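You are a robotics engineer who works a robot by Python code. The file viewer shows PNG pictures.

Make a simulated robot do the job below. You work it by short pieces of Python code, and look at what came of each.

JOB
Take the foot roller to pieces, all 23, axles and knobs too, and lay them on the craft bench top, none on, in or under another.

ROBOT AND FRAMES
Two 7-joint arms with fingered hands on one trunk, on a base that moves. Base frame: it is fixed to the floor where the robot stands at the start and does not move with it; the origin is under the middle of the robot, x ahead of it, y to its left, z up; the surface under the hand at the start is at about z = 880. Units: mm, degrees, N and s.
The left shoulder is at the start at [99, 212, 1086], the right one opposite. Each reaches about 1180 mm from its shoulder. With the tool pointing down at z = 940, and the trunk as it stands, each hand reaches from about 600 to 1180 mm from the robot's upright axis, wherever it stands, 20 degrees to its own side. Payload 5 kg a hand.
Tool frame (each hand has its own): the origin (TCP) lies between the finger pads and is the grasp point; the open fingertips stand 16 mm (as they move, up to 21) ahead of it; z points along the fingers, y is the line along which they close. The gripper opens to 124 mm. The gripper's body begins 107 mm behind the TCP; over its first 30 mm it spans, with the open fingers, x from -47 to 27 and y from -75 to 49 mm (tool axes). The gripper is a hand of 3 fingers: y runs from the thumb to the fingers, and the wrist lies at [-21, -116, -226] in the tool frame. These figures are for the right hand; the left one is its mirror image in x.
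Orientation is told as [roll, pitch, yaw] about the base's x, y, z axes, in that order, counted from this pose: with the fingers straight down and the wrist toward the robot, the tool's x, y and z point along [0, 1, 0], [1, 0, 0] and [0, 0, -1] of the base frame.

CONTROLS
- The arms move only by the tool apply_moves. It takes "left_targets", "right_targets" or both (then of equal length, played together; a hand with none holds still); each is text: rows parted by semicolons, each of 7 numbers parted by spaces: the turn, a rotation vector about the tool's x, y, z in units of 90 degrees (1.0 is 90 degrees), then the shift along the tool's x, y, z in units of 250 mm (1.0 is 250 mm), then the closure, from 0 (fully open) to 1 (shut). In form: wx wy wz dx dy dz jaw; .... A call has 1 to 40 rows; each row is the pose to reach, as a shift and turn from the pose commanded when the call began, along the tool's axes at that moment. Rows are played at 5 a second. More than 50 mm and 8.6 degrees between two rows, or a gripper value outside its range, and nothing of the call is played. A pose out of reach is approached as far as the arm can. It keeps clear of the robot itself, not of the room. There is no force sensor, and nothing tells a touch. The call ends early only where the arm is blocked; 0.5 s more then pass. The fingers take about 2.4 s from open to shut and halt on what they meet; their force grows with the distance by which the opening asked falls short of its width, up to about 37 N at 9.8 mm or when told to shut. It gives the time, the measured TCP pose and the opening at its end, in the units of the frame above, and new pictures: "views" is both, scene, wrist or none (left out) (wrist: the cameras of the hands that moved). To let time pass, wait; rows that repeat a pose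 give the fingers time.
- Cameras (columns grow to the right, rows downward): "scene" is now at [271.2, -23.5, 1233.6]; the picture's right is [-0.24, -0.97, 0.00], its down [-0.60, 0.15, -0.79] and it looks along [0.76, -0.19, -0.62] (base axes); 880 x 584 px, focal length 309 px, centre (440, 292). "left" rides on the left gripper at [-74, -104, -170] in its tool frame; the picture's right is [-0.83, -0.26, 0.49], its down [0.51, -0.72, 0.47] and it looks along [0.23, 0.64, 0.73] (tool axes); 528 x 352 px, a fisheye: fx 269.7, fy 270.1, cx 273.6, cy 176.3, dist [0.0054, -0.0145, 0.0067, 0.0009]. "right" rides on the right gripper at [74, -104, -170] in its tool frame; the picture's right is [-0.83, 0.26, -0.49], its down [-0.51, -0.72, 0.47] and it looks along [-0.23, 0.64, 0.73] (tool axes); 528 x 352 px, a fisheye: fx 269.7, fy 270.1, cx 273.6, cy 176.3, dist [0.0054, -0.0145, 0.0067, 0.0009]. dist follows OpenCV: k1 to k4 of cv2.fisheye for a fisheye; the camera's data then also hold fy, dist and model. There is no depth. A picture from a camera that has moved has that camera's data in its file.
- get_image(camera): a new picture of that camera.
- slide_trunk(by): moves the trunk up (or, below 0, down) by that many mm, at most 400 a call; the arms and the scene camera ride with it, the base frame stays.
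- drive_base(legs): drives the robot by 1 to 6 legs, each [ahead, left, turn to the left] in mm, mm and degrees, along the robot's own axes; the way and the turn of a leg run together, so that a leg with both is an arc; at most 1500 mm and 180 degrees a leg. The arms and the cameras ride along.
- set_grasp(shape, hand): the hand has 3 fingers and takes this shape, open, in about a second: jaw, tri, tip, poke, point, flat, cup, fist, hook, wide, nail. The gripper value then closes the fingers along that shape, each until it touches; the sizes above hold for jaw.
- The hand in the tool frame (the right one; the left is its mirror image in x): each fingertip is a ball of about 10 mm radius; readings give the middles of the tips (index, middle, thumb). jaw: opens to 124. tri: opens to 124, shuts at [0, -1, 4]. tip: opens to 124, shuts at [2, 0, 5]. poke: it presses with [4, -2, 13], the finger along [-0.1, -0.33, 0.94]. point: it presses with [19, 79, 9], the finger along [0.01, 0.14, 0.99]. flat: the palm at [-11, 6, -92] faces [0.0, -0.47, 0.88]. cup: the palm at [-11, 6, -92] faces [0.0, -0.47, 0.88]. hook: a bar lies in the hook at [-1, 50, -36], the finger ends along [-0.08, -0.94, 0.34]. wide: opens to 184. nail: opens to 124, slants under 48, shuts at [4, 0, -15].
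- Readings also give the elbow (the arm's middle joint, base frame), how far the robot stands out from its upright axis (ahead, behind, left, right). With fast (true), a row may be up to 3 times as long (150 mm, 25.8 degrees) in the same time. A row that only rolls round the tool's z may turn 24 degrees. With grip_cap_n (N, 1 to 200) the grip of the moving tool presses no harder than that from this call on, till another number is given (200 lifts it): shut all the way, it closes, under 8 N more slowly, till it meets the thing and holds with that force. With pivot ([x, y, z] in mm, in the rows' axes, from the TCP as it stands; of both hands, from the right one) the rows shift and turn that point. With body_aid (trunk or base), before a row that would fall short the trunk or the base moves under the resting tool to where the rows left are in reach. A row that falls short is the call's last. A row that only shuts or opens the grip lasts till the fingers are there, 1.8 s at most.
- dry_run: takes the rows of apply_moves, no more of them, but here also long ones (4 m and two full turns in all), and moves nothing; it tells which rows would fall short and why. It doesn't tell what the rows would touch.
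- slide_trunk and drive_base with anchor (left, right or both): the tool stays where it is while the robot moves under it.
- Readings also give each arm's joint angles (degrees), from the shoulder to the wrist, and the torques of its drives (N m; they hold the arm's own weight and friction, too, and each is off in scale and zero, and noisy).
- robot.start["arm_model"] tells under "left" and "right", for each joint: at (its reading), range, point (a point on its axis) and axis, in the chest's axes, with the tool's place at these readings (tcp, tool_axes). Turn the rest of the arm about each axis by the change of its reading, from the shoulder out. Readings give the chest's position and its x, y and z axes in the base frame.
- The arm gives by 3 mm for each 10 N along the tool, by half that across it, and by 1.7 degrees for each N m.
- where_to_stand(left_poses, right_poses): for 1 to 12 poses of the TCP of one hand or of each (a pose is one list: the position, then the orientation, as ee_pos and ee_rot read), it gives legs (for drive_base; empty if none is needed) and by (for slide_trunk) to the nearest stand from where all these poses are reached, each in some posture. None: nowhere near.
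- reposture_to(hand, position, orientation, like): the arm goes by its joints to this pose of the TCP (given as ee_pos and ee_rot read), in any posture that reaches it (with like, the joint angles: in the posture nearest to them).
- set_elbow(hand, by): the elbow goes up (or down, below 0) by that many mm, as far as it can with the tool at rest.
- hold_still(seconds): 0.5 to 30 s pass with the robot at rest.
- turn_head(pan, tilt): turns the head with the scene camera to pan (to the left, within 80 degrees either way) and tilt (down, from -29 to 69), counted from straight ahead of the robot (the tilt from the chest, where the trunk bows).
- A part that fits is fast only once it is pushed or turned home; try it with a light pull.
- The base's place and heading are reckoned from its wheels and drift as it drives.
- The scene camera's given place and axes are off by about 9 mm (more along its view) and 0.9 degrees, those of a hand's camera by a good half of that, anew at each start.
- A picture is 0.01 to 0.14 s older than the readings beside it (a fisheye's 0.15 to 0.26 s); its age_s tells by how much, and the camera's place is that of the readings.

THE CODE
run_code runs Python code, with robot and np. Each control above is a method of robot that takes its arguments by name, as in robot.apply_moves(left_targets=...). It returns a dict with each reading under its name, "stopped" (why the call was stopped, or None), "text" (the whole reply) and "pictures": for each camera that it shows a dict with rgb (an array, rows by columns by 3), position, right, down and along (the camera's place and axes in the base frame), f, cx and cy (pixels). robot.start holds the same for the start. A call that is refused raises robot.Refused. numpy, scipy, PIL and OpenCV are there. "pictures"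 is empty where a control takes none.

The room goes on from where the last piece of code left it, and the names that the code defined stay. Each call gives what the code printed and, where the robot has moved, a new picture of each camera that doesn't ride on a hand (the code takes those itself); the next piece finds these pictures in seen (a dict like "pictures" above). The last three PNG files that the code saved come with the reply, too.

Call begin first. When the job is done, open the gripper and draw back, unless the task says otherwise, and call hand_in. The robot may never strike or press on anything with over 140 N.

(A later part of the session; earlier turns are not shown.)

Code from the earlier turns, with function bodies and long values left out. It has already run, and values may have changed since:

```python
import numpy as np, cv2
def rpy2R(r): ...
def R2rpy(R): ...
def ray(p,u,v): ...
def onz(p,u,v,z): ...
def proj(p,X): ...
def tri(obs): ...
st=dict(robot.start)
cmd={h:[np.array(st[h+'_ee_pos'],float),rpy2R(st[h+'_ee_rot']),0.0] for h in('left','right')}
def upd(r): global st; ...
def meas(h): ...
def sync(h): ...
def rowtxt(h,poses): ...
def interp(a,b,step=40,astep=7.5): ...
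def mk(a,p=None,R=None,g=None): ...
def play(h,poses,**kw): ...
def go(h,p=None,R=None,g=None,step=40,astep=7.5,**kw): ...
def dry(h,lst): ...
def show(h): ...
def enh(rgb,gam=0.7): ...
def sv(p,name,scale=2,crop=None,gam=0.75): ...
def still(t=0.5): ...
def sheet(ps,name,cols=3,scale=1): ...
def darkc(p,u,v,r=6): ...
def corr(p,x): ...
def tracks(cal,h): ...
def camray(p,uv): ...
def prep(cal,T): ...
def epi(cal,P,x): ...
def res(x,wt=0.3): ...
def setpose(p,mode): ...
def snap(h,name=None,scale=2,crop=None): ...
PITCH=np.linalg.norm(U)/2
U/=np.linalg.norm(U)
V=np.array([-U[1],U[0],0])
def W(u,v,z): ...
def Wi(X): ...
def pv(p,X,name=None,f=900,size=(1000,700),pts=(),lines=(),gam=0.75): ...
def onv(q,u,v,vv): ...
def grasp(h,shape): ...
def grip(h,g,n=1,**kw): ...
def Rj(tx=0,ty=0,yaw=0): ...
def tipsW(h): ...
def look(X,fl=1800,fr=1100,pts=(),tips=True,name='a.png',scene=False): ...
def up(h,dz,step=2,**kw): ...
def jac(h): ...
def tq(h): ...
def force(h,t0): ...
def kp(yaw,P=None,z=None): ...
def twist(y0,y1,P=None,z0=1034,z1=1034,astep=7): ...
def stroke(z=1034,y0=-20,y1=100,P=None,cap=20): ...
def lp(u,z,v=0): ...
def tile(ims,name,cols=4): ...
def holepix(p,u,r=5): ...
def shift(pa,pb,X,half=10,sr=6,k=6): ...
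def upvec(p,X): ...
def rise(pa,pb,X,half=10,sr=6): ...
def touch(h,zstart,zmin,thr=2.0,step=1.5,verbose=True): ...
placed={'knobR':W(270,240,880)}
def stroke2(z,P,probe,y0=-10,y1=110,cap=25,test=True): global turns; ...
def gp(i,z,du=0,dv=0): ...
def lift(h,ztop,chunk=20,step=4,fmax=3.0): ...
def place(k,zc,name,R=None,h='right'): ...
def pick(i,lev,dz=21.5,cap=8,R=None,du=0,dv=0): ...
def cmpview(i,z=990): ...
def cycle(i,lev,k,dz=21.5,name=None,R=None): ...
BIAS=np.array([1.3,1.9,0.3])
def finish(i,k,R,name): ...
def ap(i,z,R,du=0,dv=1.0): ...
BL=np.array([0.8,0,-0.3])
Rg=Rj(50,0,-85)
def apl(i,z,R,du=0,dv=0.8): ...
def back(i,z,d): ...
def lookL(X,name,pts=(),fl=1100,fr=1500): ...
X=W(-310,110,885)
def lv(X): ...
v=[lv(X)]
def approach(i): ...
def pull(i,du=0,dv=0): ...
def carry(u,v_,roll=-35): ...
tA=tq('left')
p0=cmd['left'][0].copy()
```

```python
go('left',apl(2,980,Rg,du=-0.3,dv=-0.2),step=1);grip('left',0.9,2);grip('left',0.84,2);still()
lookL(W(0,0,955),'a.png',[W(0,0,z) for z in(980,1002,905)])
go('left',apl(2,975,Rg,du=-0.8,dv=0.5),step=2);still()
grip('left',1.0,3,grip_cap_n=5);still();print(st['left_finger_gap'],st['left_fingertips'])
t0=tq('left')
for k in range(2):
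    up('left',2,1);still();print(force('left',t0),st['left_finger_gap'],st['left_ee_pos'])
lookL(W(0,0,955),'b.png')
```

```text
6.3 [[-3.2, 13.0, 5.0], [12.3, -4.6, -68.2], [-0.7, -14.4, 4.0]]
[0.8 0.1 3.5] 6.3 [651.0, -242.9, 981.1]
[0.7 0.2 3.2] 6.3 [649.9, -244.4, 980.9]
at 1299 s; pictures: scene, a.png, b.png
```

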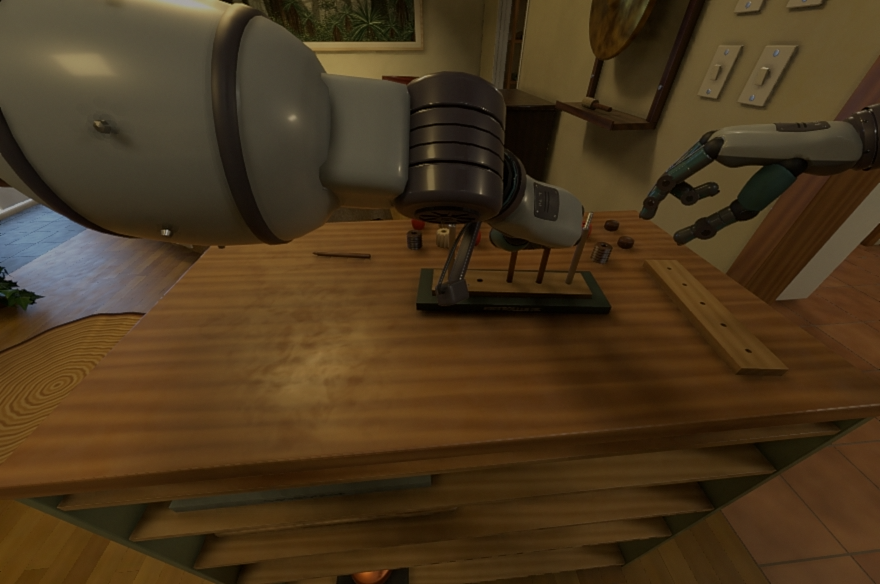

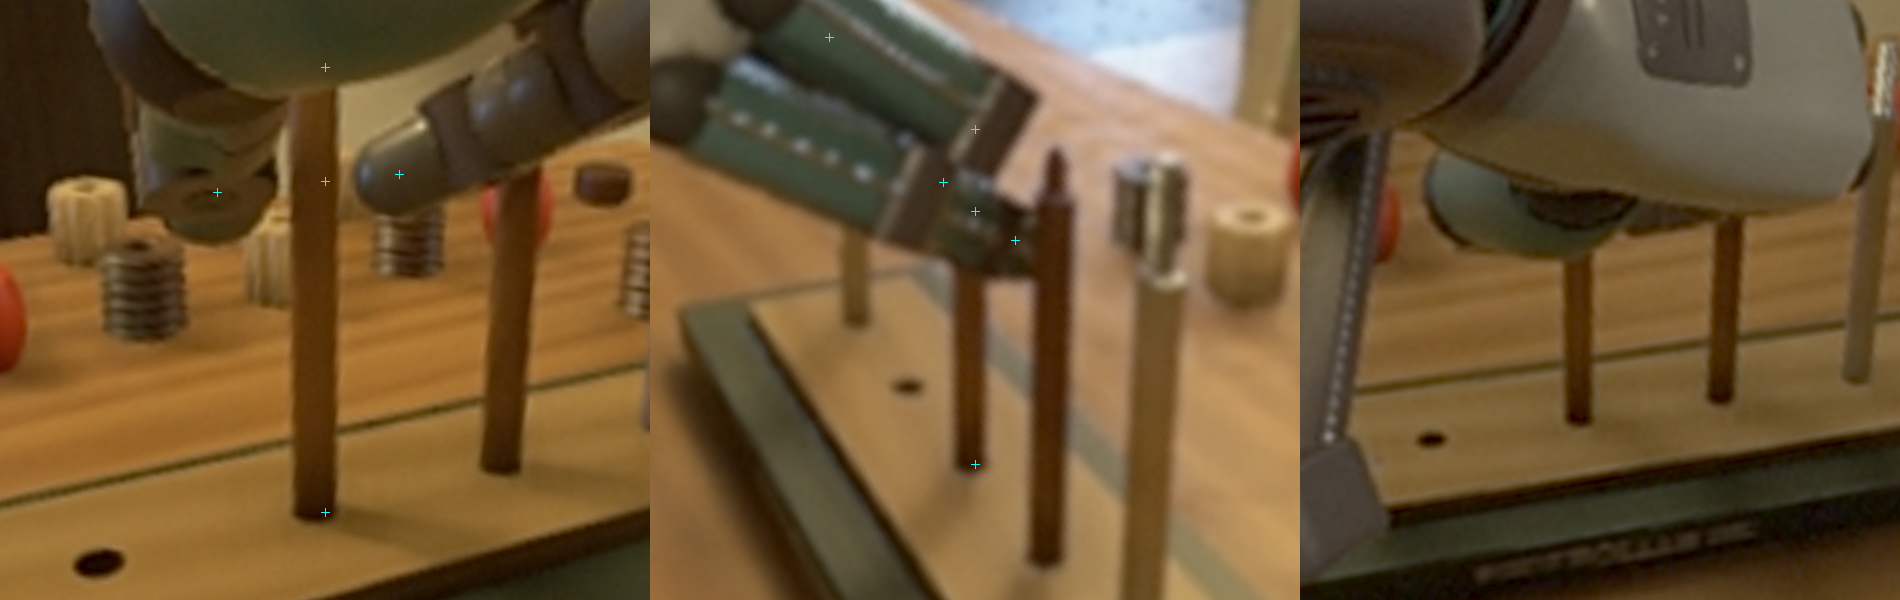

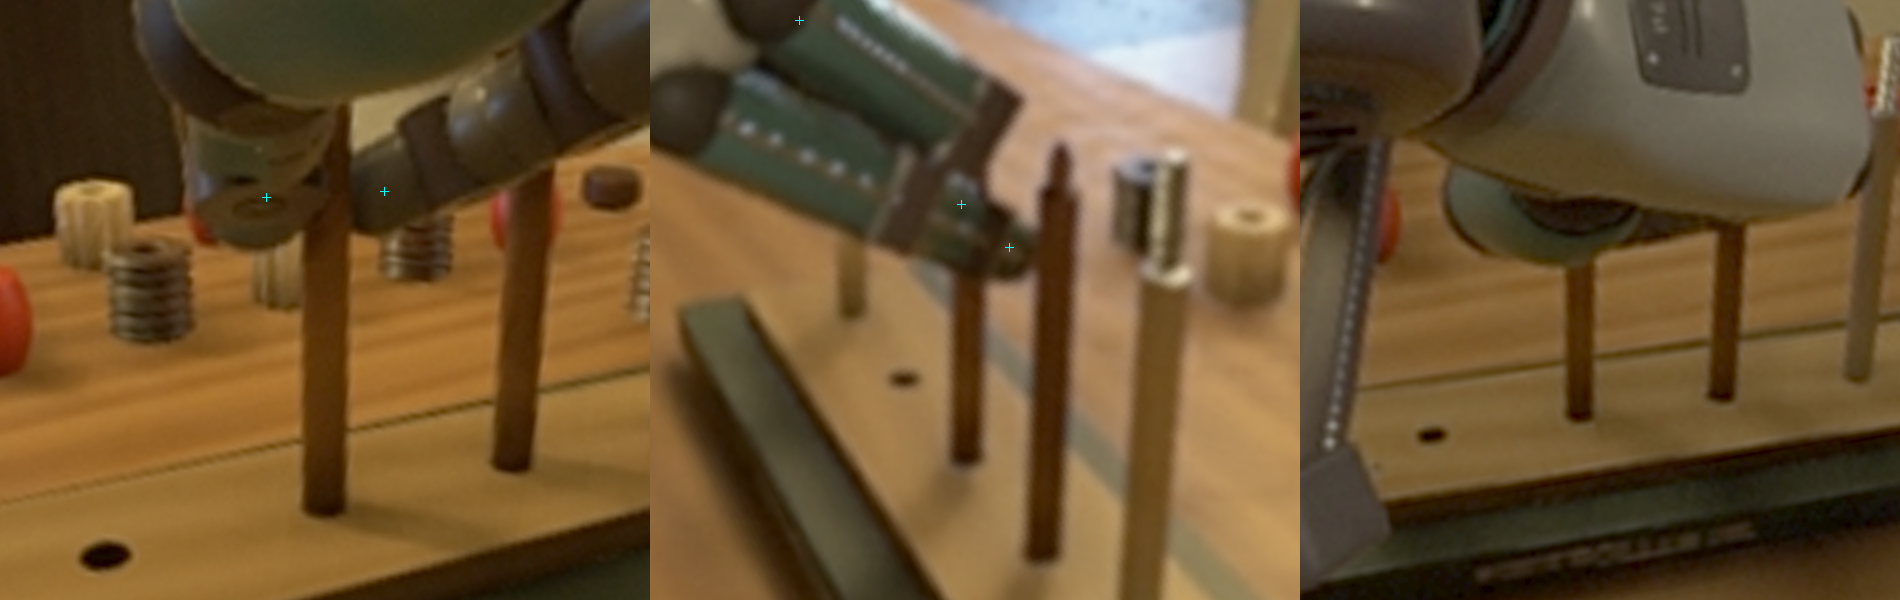

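```python
up('left',-4,1);grip('left',0.9,2,grip_cap_n=12);grip('left',0.83,2)
go('left',back(2,975,45),step=8);go('left',back(3,985,45),step=12);go('left',back(3,980,22),step=8);still();show('left')
lookL(W(PITCH,0,975),'c.png',[W(PITCH,0,z) for z in(980,1002,905)])
```

```text
left t 1307.8 pos [619.3, -285.8, 998.6] rot [49.8, -0.1, -101.3] gap 19.7 err [1.9 0.6 0.4] q [144.2, 14.2, -92.5, 119.1, 50.4, -50.8, 8.3] elb [556.9, 295.7, 1198.7]
at 1308 s; pictures: scene, c.png
```

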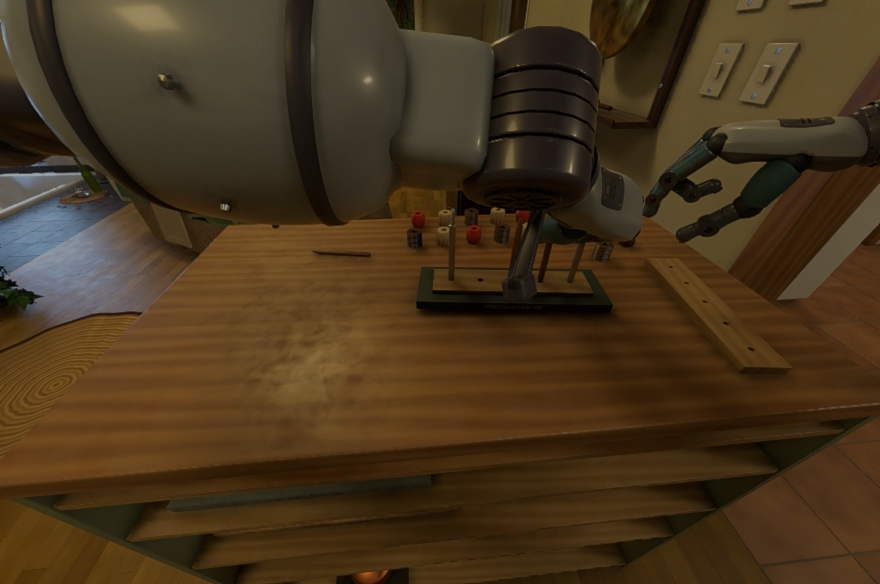

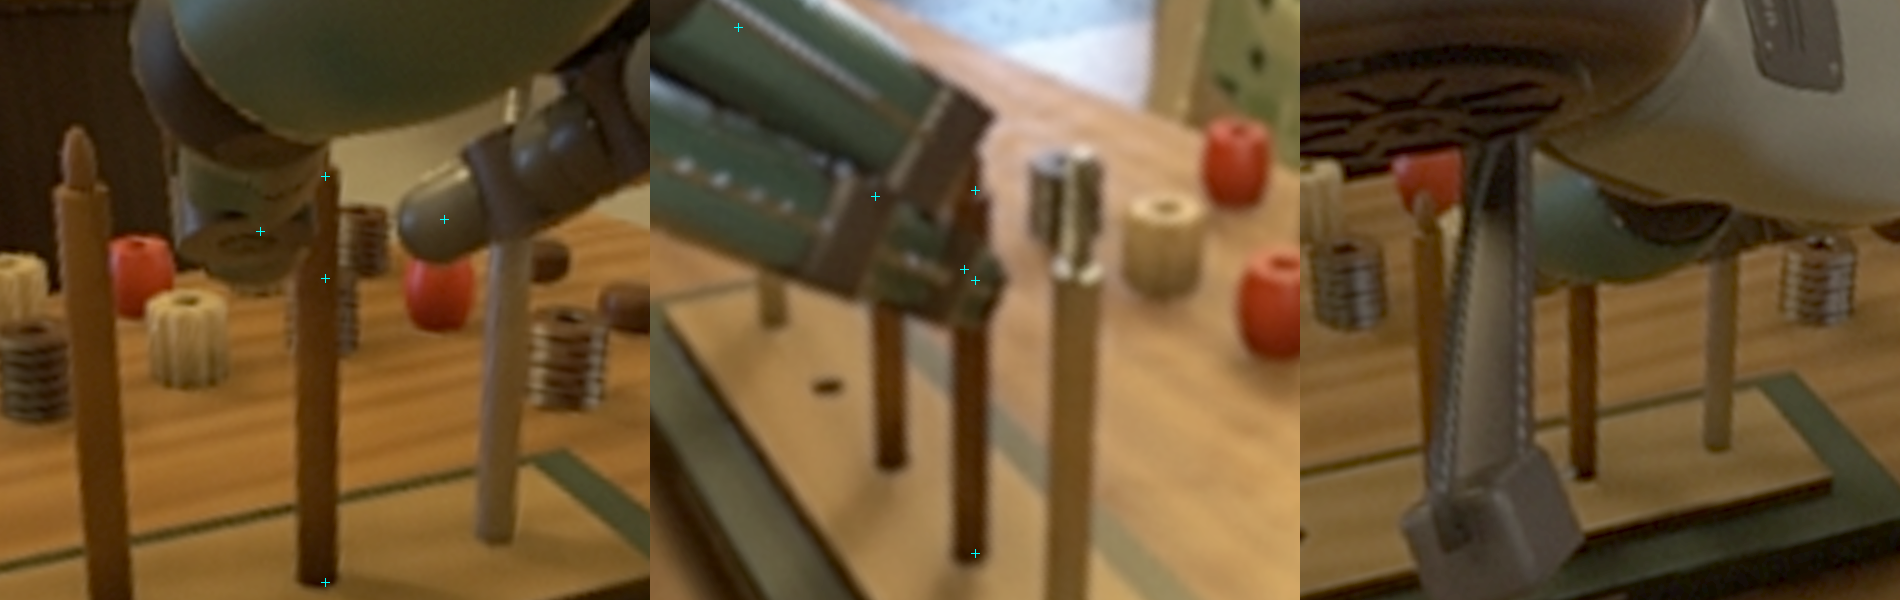

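```python
def pull(i,du=0,dv=0,z=980):
    go('left',back(i,z,22),step=5)
    go('left',apl(i,z,Rg,du=du,dv=dv),step=5);still()
    grip('left',0.88);grip('left',1.0,2,grip_cap_n=12);still();print(st['left_finger_gap'],st['left_fingertips'])
    if st['left_finger_gap']<2: return False
    t0=tq('left');up('left',4,1.5);still();print(force('left',t0),st['left_finger_gap'])
    lookL(W((i-2)*PITCH,0,955),'a.png')
    if force('left',t0)[2]>1.0: return False
    up('left',22,2);still();print(force('left',t0),st['left_finger_gap'])
    lookL(W((i-2)*PITCH,0,955),'a.png');return st['left_finger_gap']>2
if pull(3,-1,0,989): carry(-345,40)
```

```text
6.7 [[-2.9, 12.4, 5.5], [14.2, -2.8, -71.0], [0.3, -13.3, 3.6]]
[ 0.6 -1.1 -0.7] 6.7
[ 1.9 -2.5 -1. ] 6.7
left t 1328.5 pos [786.7, 77.4, 915.9] rot [-34.9, 0.0, -16.6] gap 5.3 err [-0.7  1.2  0.9] q [129.7, 53.5, -89.9, 105.2, 94.2, -42.5, 46.1] elb [417.1, 573.8, 1075.1]
at 1329 s; pictures: scene, a.png, b.png
```

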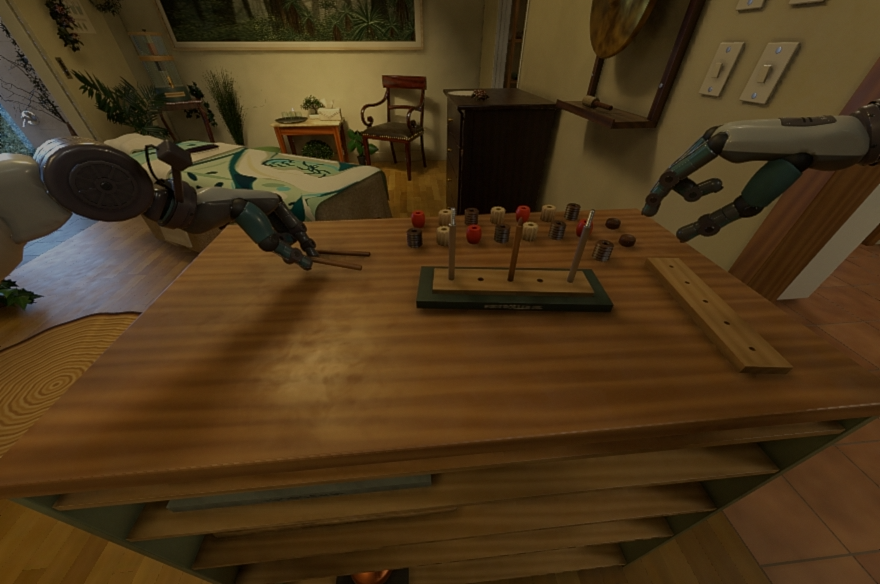

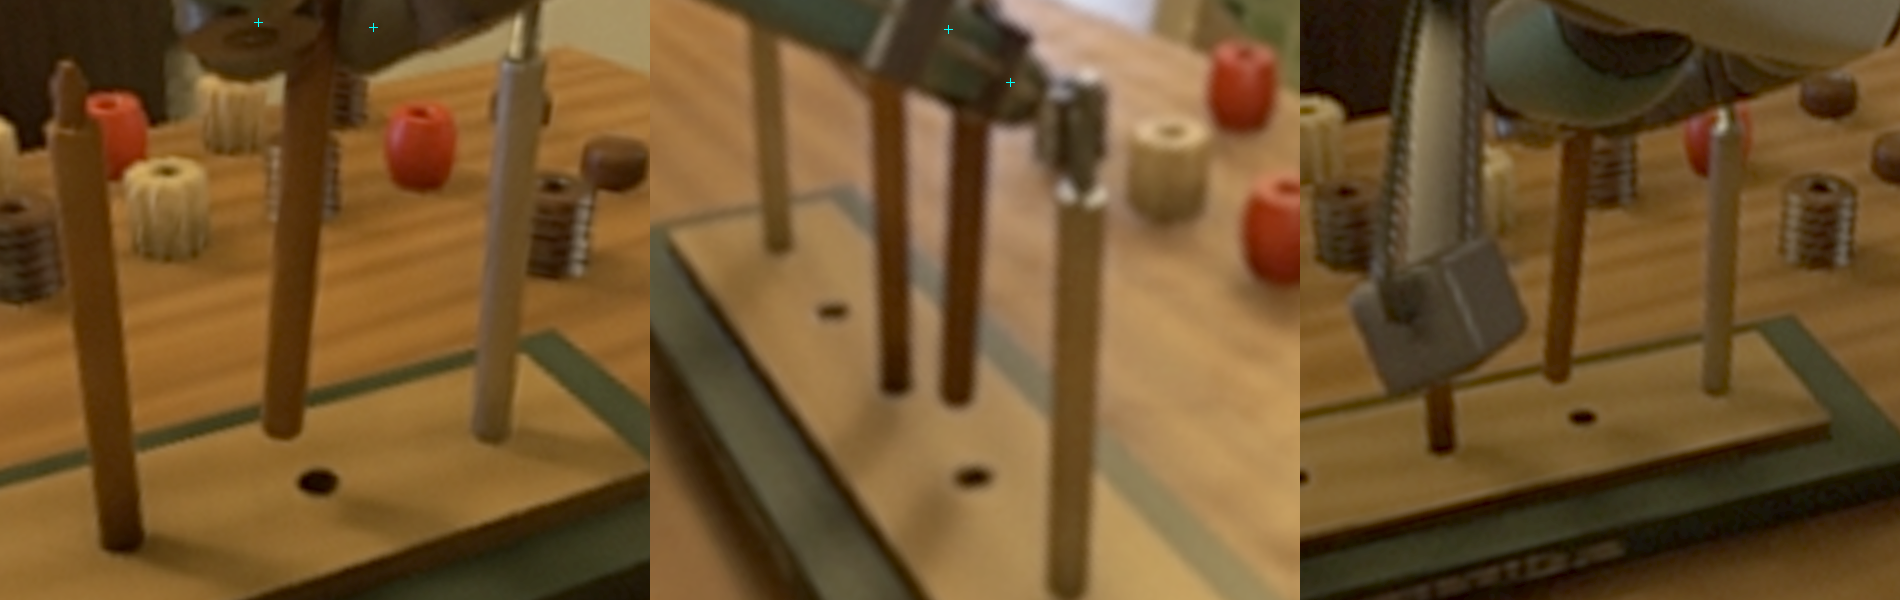

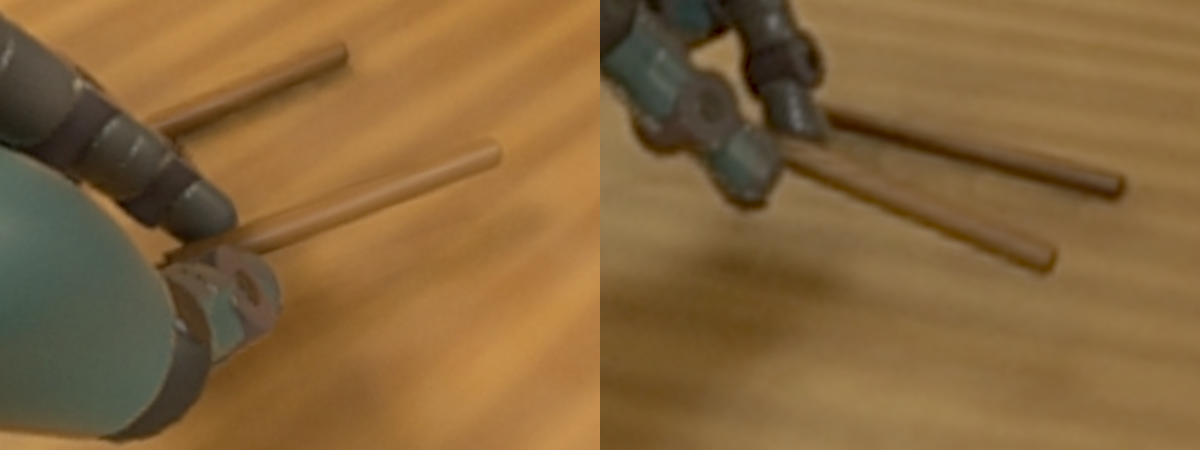

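```python
def lay(name,X):
    ok=touch('left',901,886,thr=1.5);up('left',0.7,1);v=[lv(X)]
    grip('left',1.0,3,grip_cap_n=3);grip('left',1.0,3,grip_cap_n=1)
    for g in(0.93,0.9,0.87): grip('left',g,2)
    still(1);grip('left',0.82,2);up('left',20,4);up('left',30,15);still(1);v.append(lv(X));tile(v,'a.png',1);placed[name]=X
lay('ax3',W(-310,40,885))
Rg2=Rj(-35,0,0);Rl2=Rj(49,0,-90)
print(dry('left',[(W(-300,0,1090),Rj(-35,0,0)),(apl(2,1080,Rg2),Rg2),(apl(2,985,Rg2),Rg2),(apl(2,1130,Rg2),Rg2),(W(-440,-20,1100),Rj(0,0,-45)),(W(-440,-20,1000),Rl2),(W(-440,-20,893),Rl2)]))
RRp=Rj(0,-30,45);PKR=np.array([4,4,4.5])
def rp(u,v_,z,R=None):
    R=RRp if R is None else R
    return W(u,v_,z+10)-R@PKR-BIAS,R
print(dry('right',[rp(130,-90,1060),rp(45,-12,1000),rp(45,-12,895)]))
```

```text
(899.5 899.0 -0.7) (898.0 896.8 0.3) (896.5 896.2 -2.8)
every row is in reach
left fingertips at the last pose, as now bent (base frame): [[754.0, 164.0, 888.0], [726.0, 199.0, 940.0], [767.0, 205.0, 890.0]]
every row is in reach
right fingertips at the last pose, as now bent (base frame): [[646.0, -275.0, 916.0], [600.0, -316.0, 953.0], [602.0, -300.0, 889.0]]
at 1344 s; pictures: scene, a.png
```

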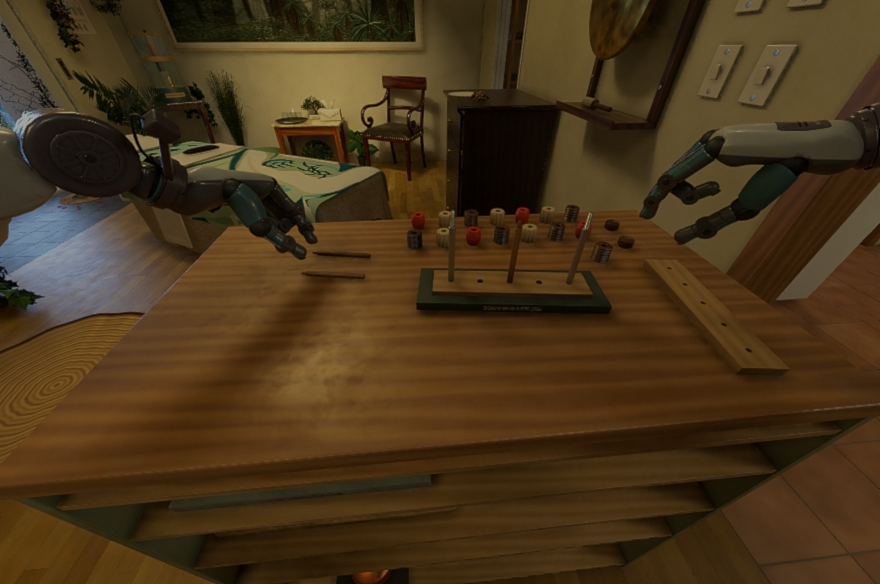

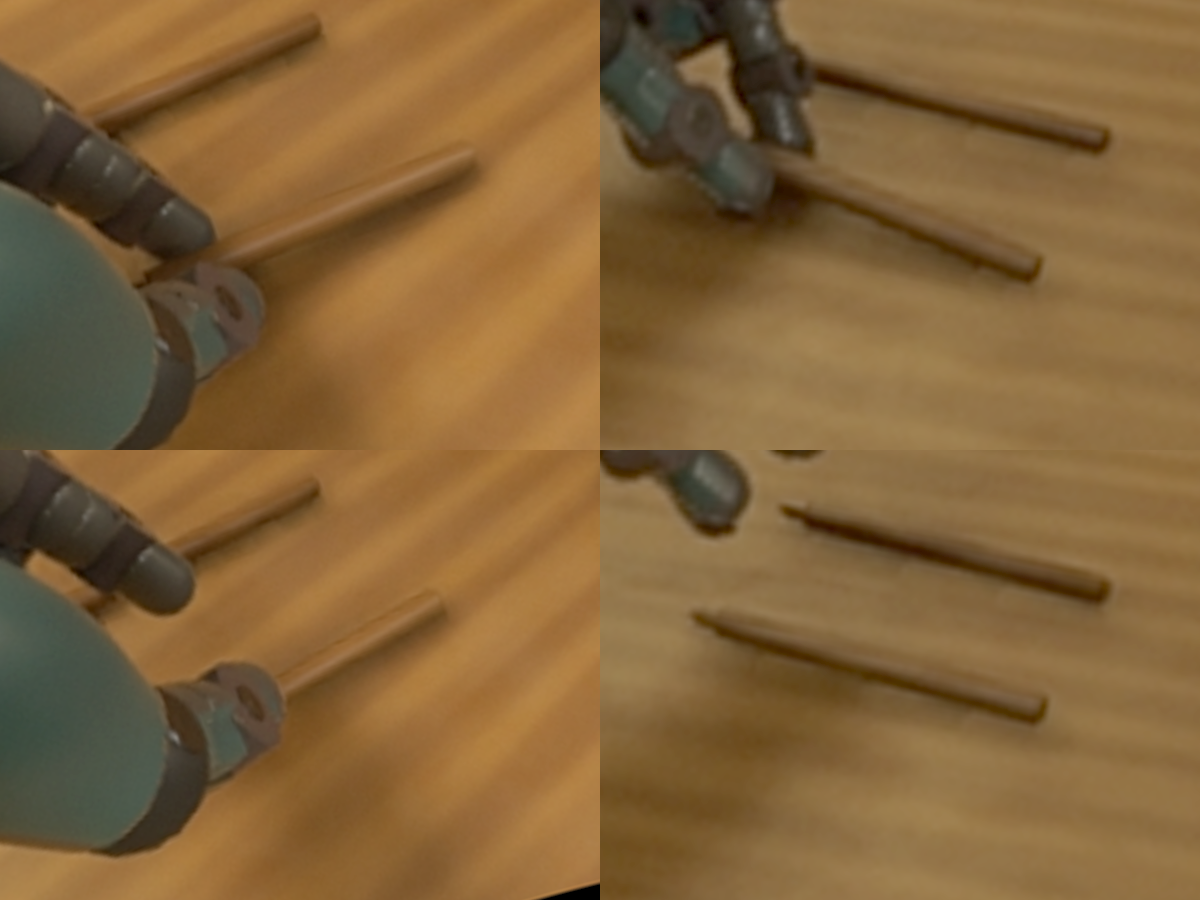

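```python
go('right',W(215,-30,1070),Rj(0,-25,55),step=25);grasp('right','poke');print(st['right_fingertips'])
go('right',*rp(130,-90,1040),step=25);go('right',*rp(70,-50,960),step=20);go('right',*rp(47,-10,925),step=10);still();show('right')
go('left',W(-300,0,1090),Rg2,step=30);go('left',apl(2,1080,Rg2),Rg2,step=30);go('left',apl(2,1030,Rg2),step=15);still();show('left')
lookL(W(15,0,970),'a.png',[W(0,0,z) for z in(980,1002,905)],fl=900,fr=900)
```

```text
[[3.7, 5.4, 4.1], [-12.8, -4.3, -53.2], [15.1, -0.5, -43.7]]
right t 1351.8 pos [623.7, -291.9, 937.1] rot [0.2, -30.0, 28.2] gap 0.2 err [1.1 1.2 0.5] q [8.9, 81.6, 33.3, 138.1, 63.7, -34.9, 27.1] elb [107.8, -691.0, 1008.0]
left t 1357.9 pos [653.9, -239.6, 1032.2] rot [-34.9, -0.1, -16.7] gap 21.8 err [ 1.9  0.3 -0.5] q [145.8, 24.1, -91.8, 112.3, 74.5, -50.4, 95.7] elb [534.5, 376.6, 1203.1]
at 1358 s; pictures: scene, a.png
```

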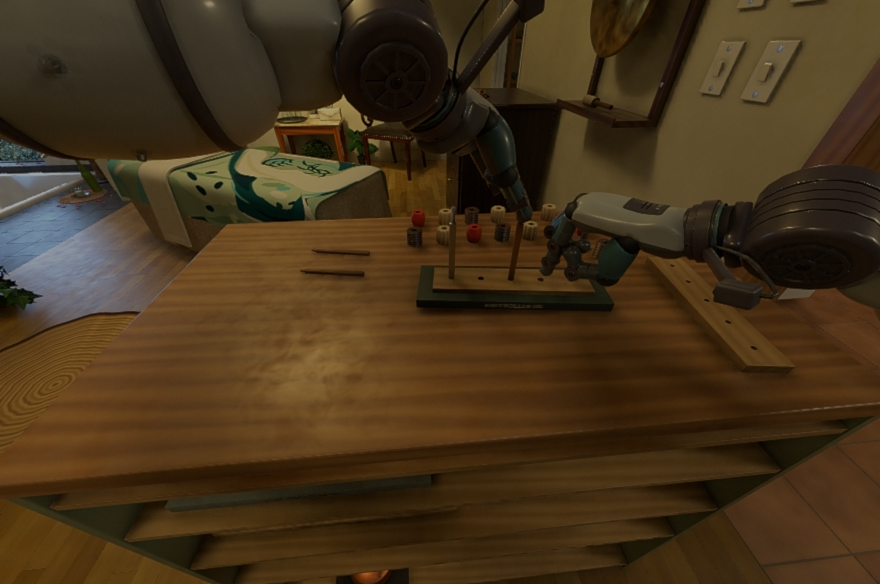

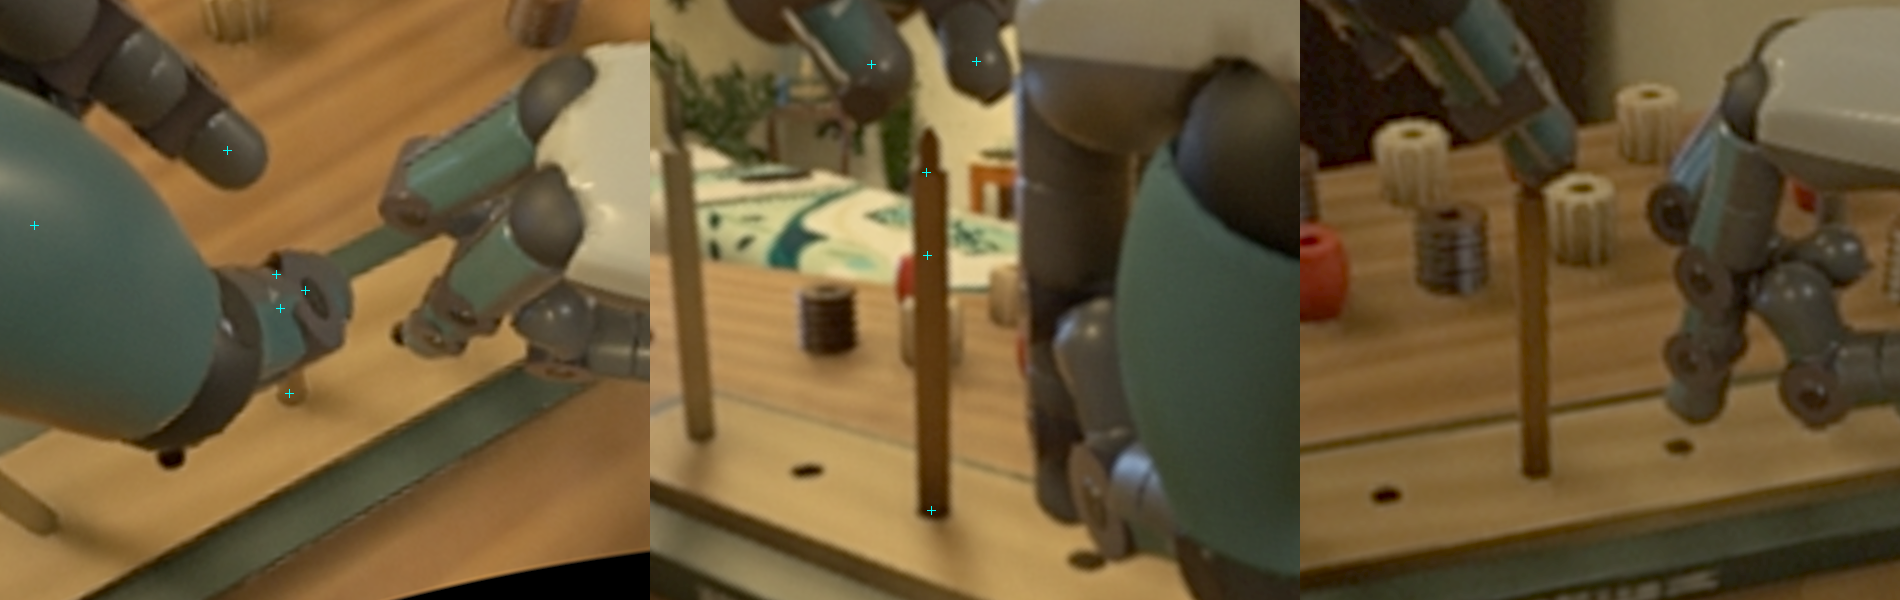

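```python
go('right',*rp(40,-4,912),step=5);go('right',*rp(40,-4,909),step=1.5);still();tr0=tq('right')
for z in(906,903,900,897,895):
    go('right',*rp(40,-4,z),step=1.5);still();F=force('right',tr0);print(z,F,meas('right')[0]-cmd['right'][0])
    if F[2]<-14: break
go('left',apl(2,985,Rg2,du=0,dv=0.5),step=8);still();show('left')
lookL(W(15,0,970),'a.png',[W(0,0,z) for z in(985,1002,905)],fl=900,fr=900)
grip('left',0.88);grip('left',1.0,2,grip_cap_n=22);still();print(st['left_finger_gap'],st['left_fingertips'])
t0=tq('left')
for k in range(8):
    up('left',1.5,1.5);still();F=force('left',t0);print(F,st['left_finger_gap'],meas('left')[0]-cmd['left'][0],force('right',tr0))
    if F[2]>9 or st['left_finger_gap']<1.5: break
lookL(W(15,0,970),'b.png',fl=900,fr=900)
```

```text
906 [ 1.2  0.4 -0.6] [0.6 1.9 0.1]
903 [ 1.2  0.9 -3. ] [1.  2.4 3.4]
900 [-1.6 -1.7 -6.2] [0.3 0.8 4.3]
897 [ -1.8  -1.  -10.2] [-0.3  2.8  6.2]
895 [ -3.8  -2.5 -12.3] [-0.4  2.8  7.7]
left t 1369.4 pos [654.8, -239.8, 986.5] rot [-34.8, 0.0, -16.7] gap 21.8 err [ 3.1  0.  -1.2] q [142.2, 24.1, -93.7, 113.7, 68.3, -49.2, 98.4] elb [542.2, 374.2, 1173.6]
3.6 [[-4.0, 2.7, 2.3], [12.5, -3.7, -71.0], [3.6, -8.2, 1.2]]
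[-0.2  0.2  2.1] 3.6 [-0.9 -2.6 -1.5] [ -2.8  -2.9 -10.4]
[-0.  -0.6  5.6] 3.8 [-0.3 -2.2 -3. ] [ -1.7  -2.6 -10.9]
[-0.4 -0.3  7.2] 3.4 [-1.  -2.  -3.5] [ -1.7  -2.6 -11.2]
[-1.1 -0.2  6.6] 3.4 [ 0.1 -2.2 -2.7] [ -2.   -2.9 -11.1]
[-1.1 -0.5  5.5] 3.4 [ 0.9 -1.9 -2.7] [ -3.   -3.3 -10.8]
[-0.9 -0.7  5.7] 3.4 [ 1.3 -1.1 -1.9] [ -2.6  -3.  -11.1]
[-1.8 -1.8  4.7] 2.6 [ 0.4 -1.8 -1.6] [ -3.   -3.  -10.8]
[-2.4 -1.4  5.9] 2.6 [ 0.4 -1.9 -3.6] [ -1.8  -2.2 -11.5]
at 1380 s; pictures: scene, a.png, b.png
```

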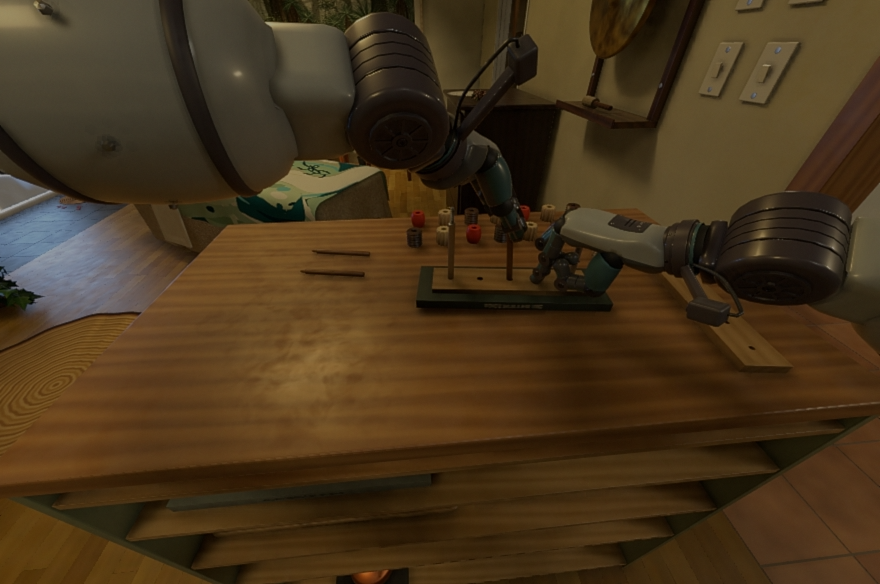

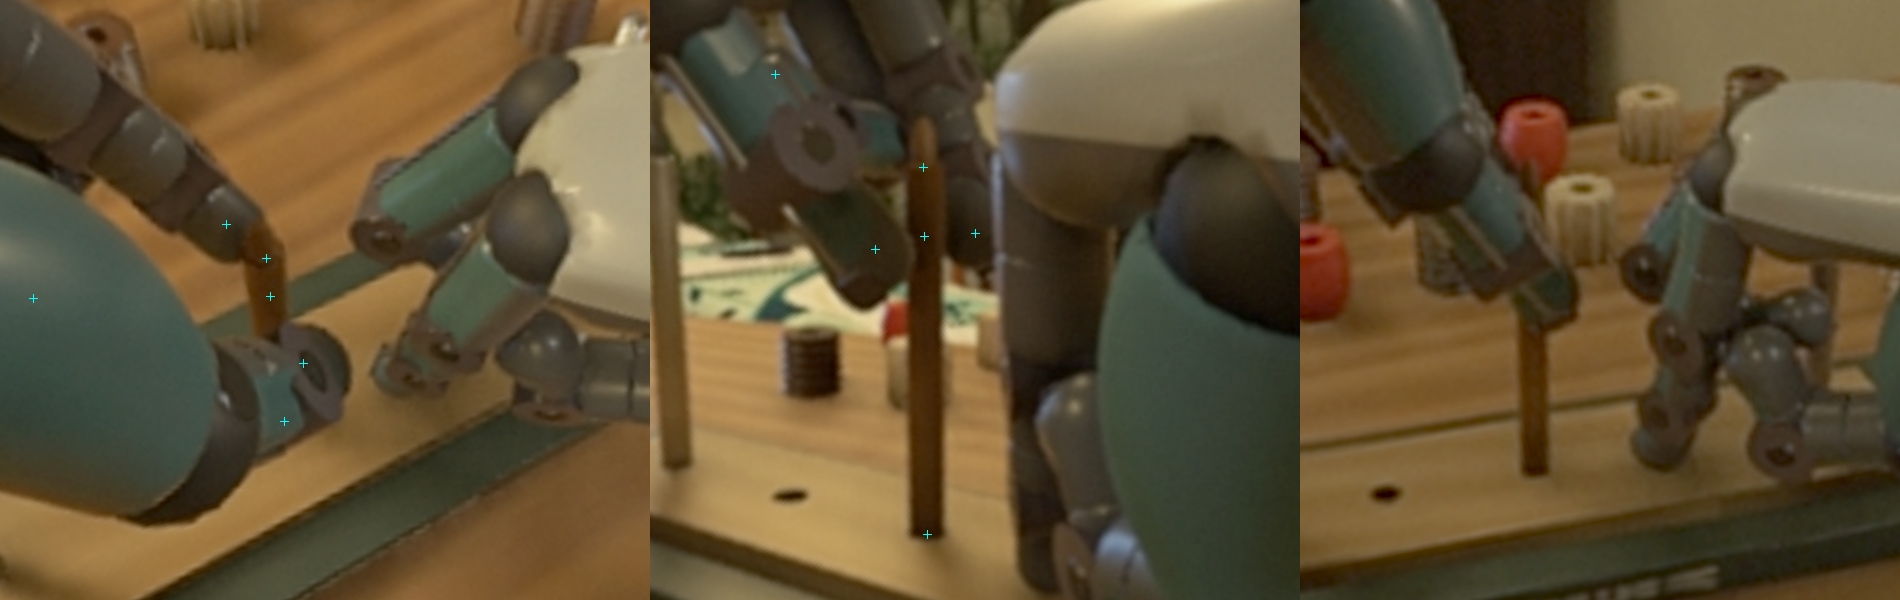

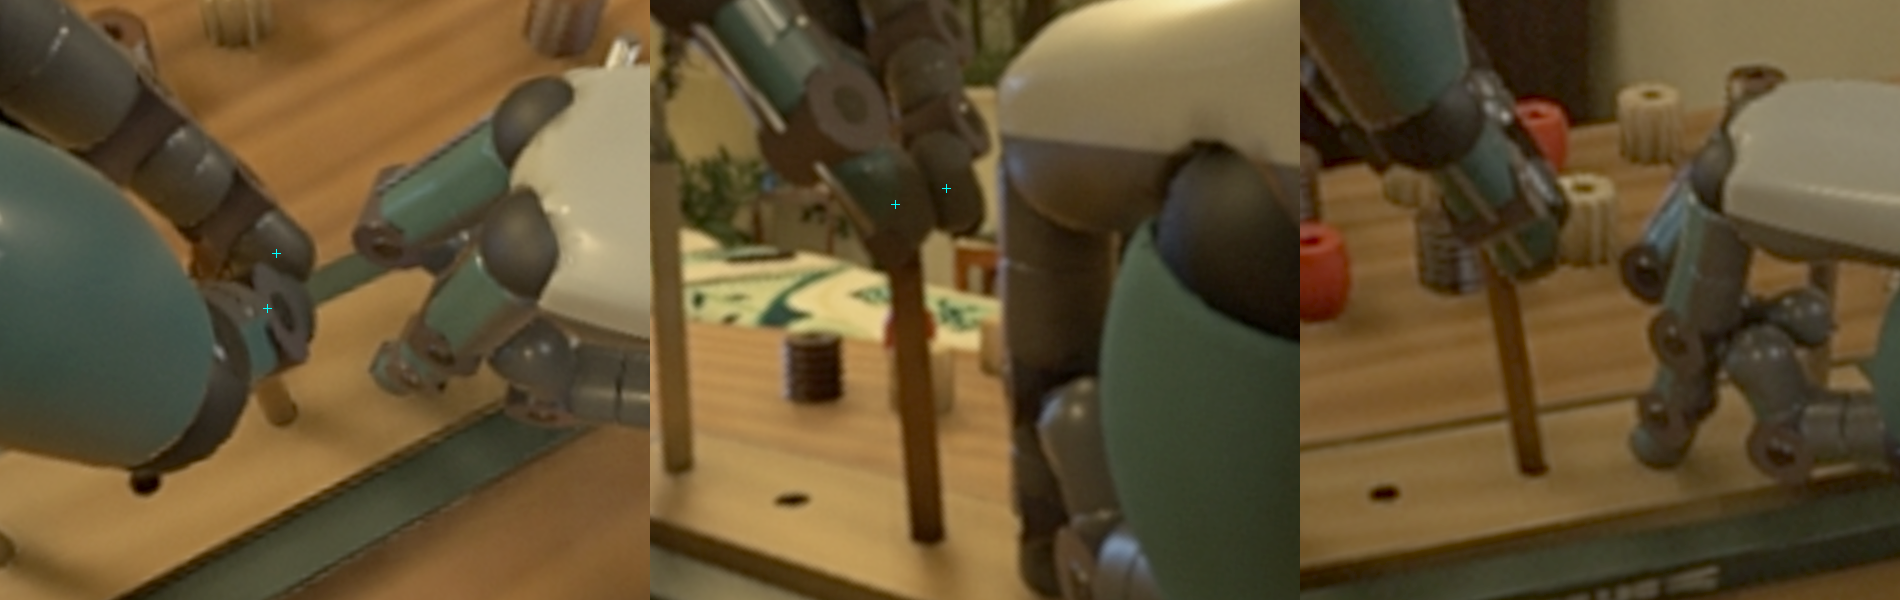

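```python
l=snap('left');r_=snap('right');S=snap('scene')
qa=pv(l,W(-5,0,990),'a.png',f=2000,size=(900,900),gam=0.55)
qb=pv(r_,W(-5,0,965),'b.png',f=1500,size=(800,1100),gam=0.5,pts=[W(0,0,z) for z in(905,1002,1012)])
qc=pv(S,W(-5,0,965),'c.png',f=3000,size=(800,1000),gam=0.5)
print(st['left_fingertips'],[Wi(x) for x in tipsW('left')])
```

```text
[[-5.0, 2.5, 2.7], [12.5, -3.7, -71.0], [3.6, -8.2, 1.2]] [array([  4. ,   4.1, 996.7]), array([ -52.5,   -1.9, 1047.2]), array([ -3.9,  -6.6, 993.1])]
at 1380 s; pictures: a.png, b.png, c.png
```

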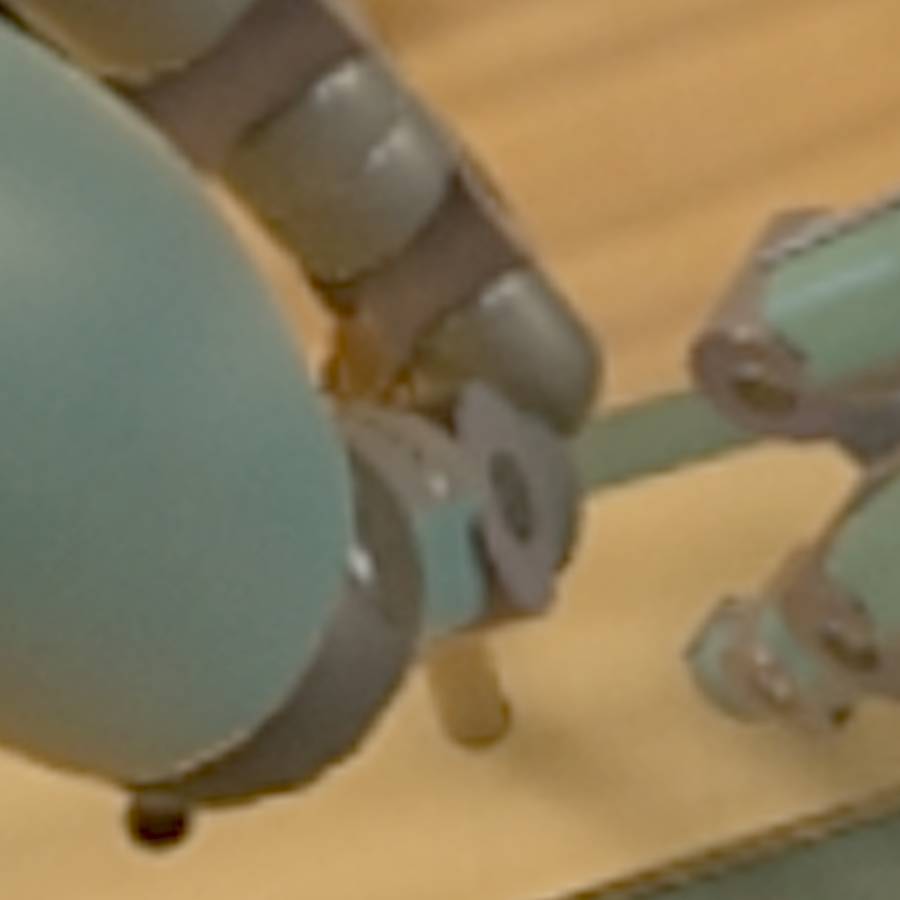

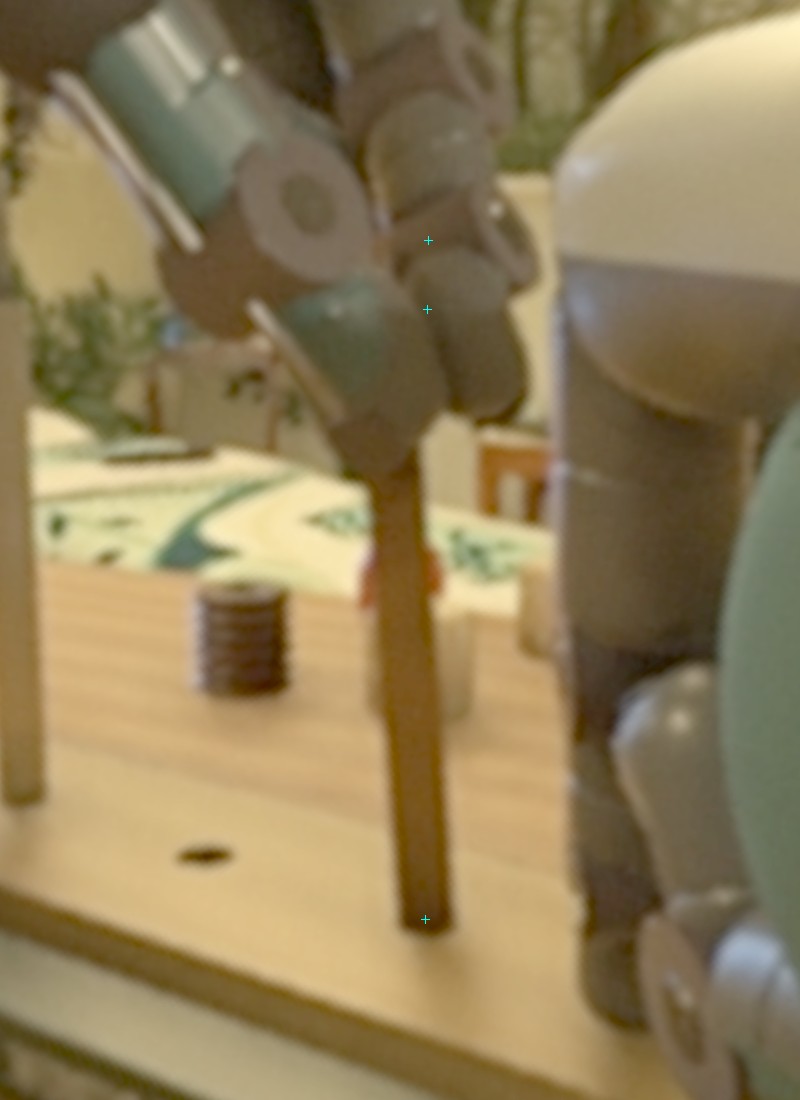

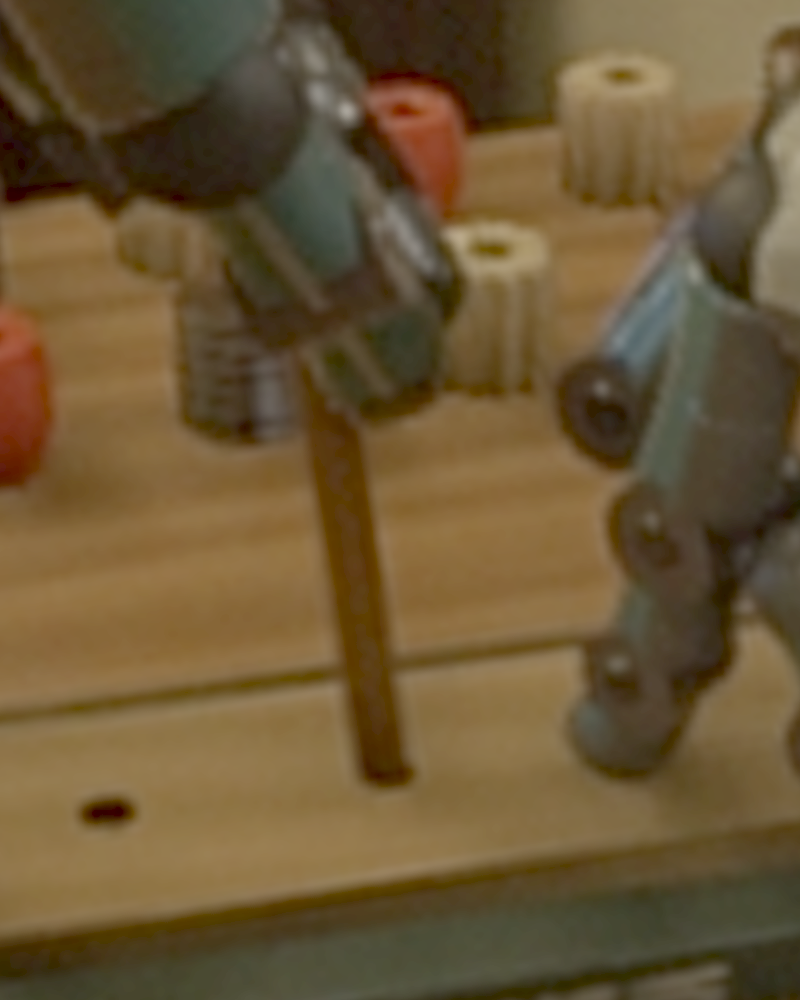

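```python
def plane(q,a,b):
    o,d1=ray(q,*a);_,d2=ray(q,*b);n=np.cross(d1,d2);return n/np.linalg.norm(n)
n1=plane(qb,(395,480),(426,925));n2=plane(qc,(331,430),(385,775));n3=plane(qa,(348,325),(478,720))
for a,b in((n1,n2),(n1,n3),(n2,n3)):
    d=np.cross(a,b);d/=d[2];print(np.round([d@U*100,d@V*100],1))
d=np.linalg.svd(np.array([n1,n2,n3]))[2][2];d/=np.linalg.norm(d)*np.sign(d[2]);print(d@U*100,d@V*100)
F0=onz(qa,478,718,905);print(Wi(F0))
for L in(100,107,112,117): print(L,proj(qa,F0+L*d),proj(qb,F0+L*d))
```

```text
[-12.1   4.9]
[-12.5   5.6]
[-12.7   0.6]
-12.183135106513515 5.1093762881311395
[ -0.5   0.6 905. ]
100 [[362.5 358.4]] [[381.4 292.6]]
107 [[350.8 321.6]] [[378.3 247.2]]
112 [[341.9 294. ]] [[376.  214.7]]
117 [[332.6 265.2]] [[373.7 182. ]]
at 1380 s; pictures: none, as the robot has not moved
```

```python
up('left',-10,1.5);grip('left',1.0,2,grip_cap_n=4)
for g in(0.95,0.9,0.85,0.8): grip('left',g,2)
still();lookL(W(15,0,970),'a.png',[W(0,0,z) for z in(905,1002,1012)],fl=900,fr=900)
Rg3=Rj(-78,0,60)
def ap3(i,z,R,du=0,dv=0,b=0): return W((i-2)*PITCH+du,dv,z)-R@np.array([0,-0.5,3+b])-BL
print(dry('left',[(apl(2,1090,Rg2),Rg2),(W(-80,-80,1100),Rj(-50,0,30)),(ap3(2,1050,Rg3,b=60),Rg3),(ap3(2,980,Rg3,b=50),Rg3),(ap3(2,980,Rg3),Rg3),(ap3(2,1130,Rg3),Rg3),(W(-300,-40,1100),Rj(-30,0,20)),(W(-345,-40,1000),Rj(7,0,0)),(W(-345,-40,897),Rj(7,0,0))]))
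```

```text
every row is in reach
left fingertips at the last pose, as now bent (base frame): [[731.0, 92.0, 892.0], [709.0, 106.0, 955.0], [690.0, 106.0, 894.0]]
at 1388 s; pictures: scene, a.png
```

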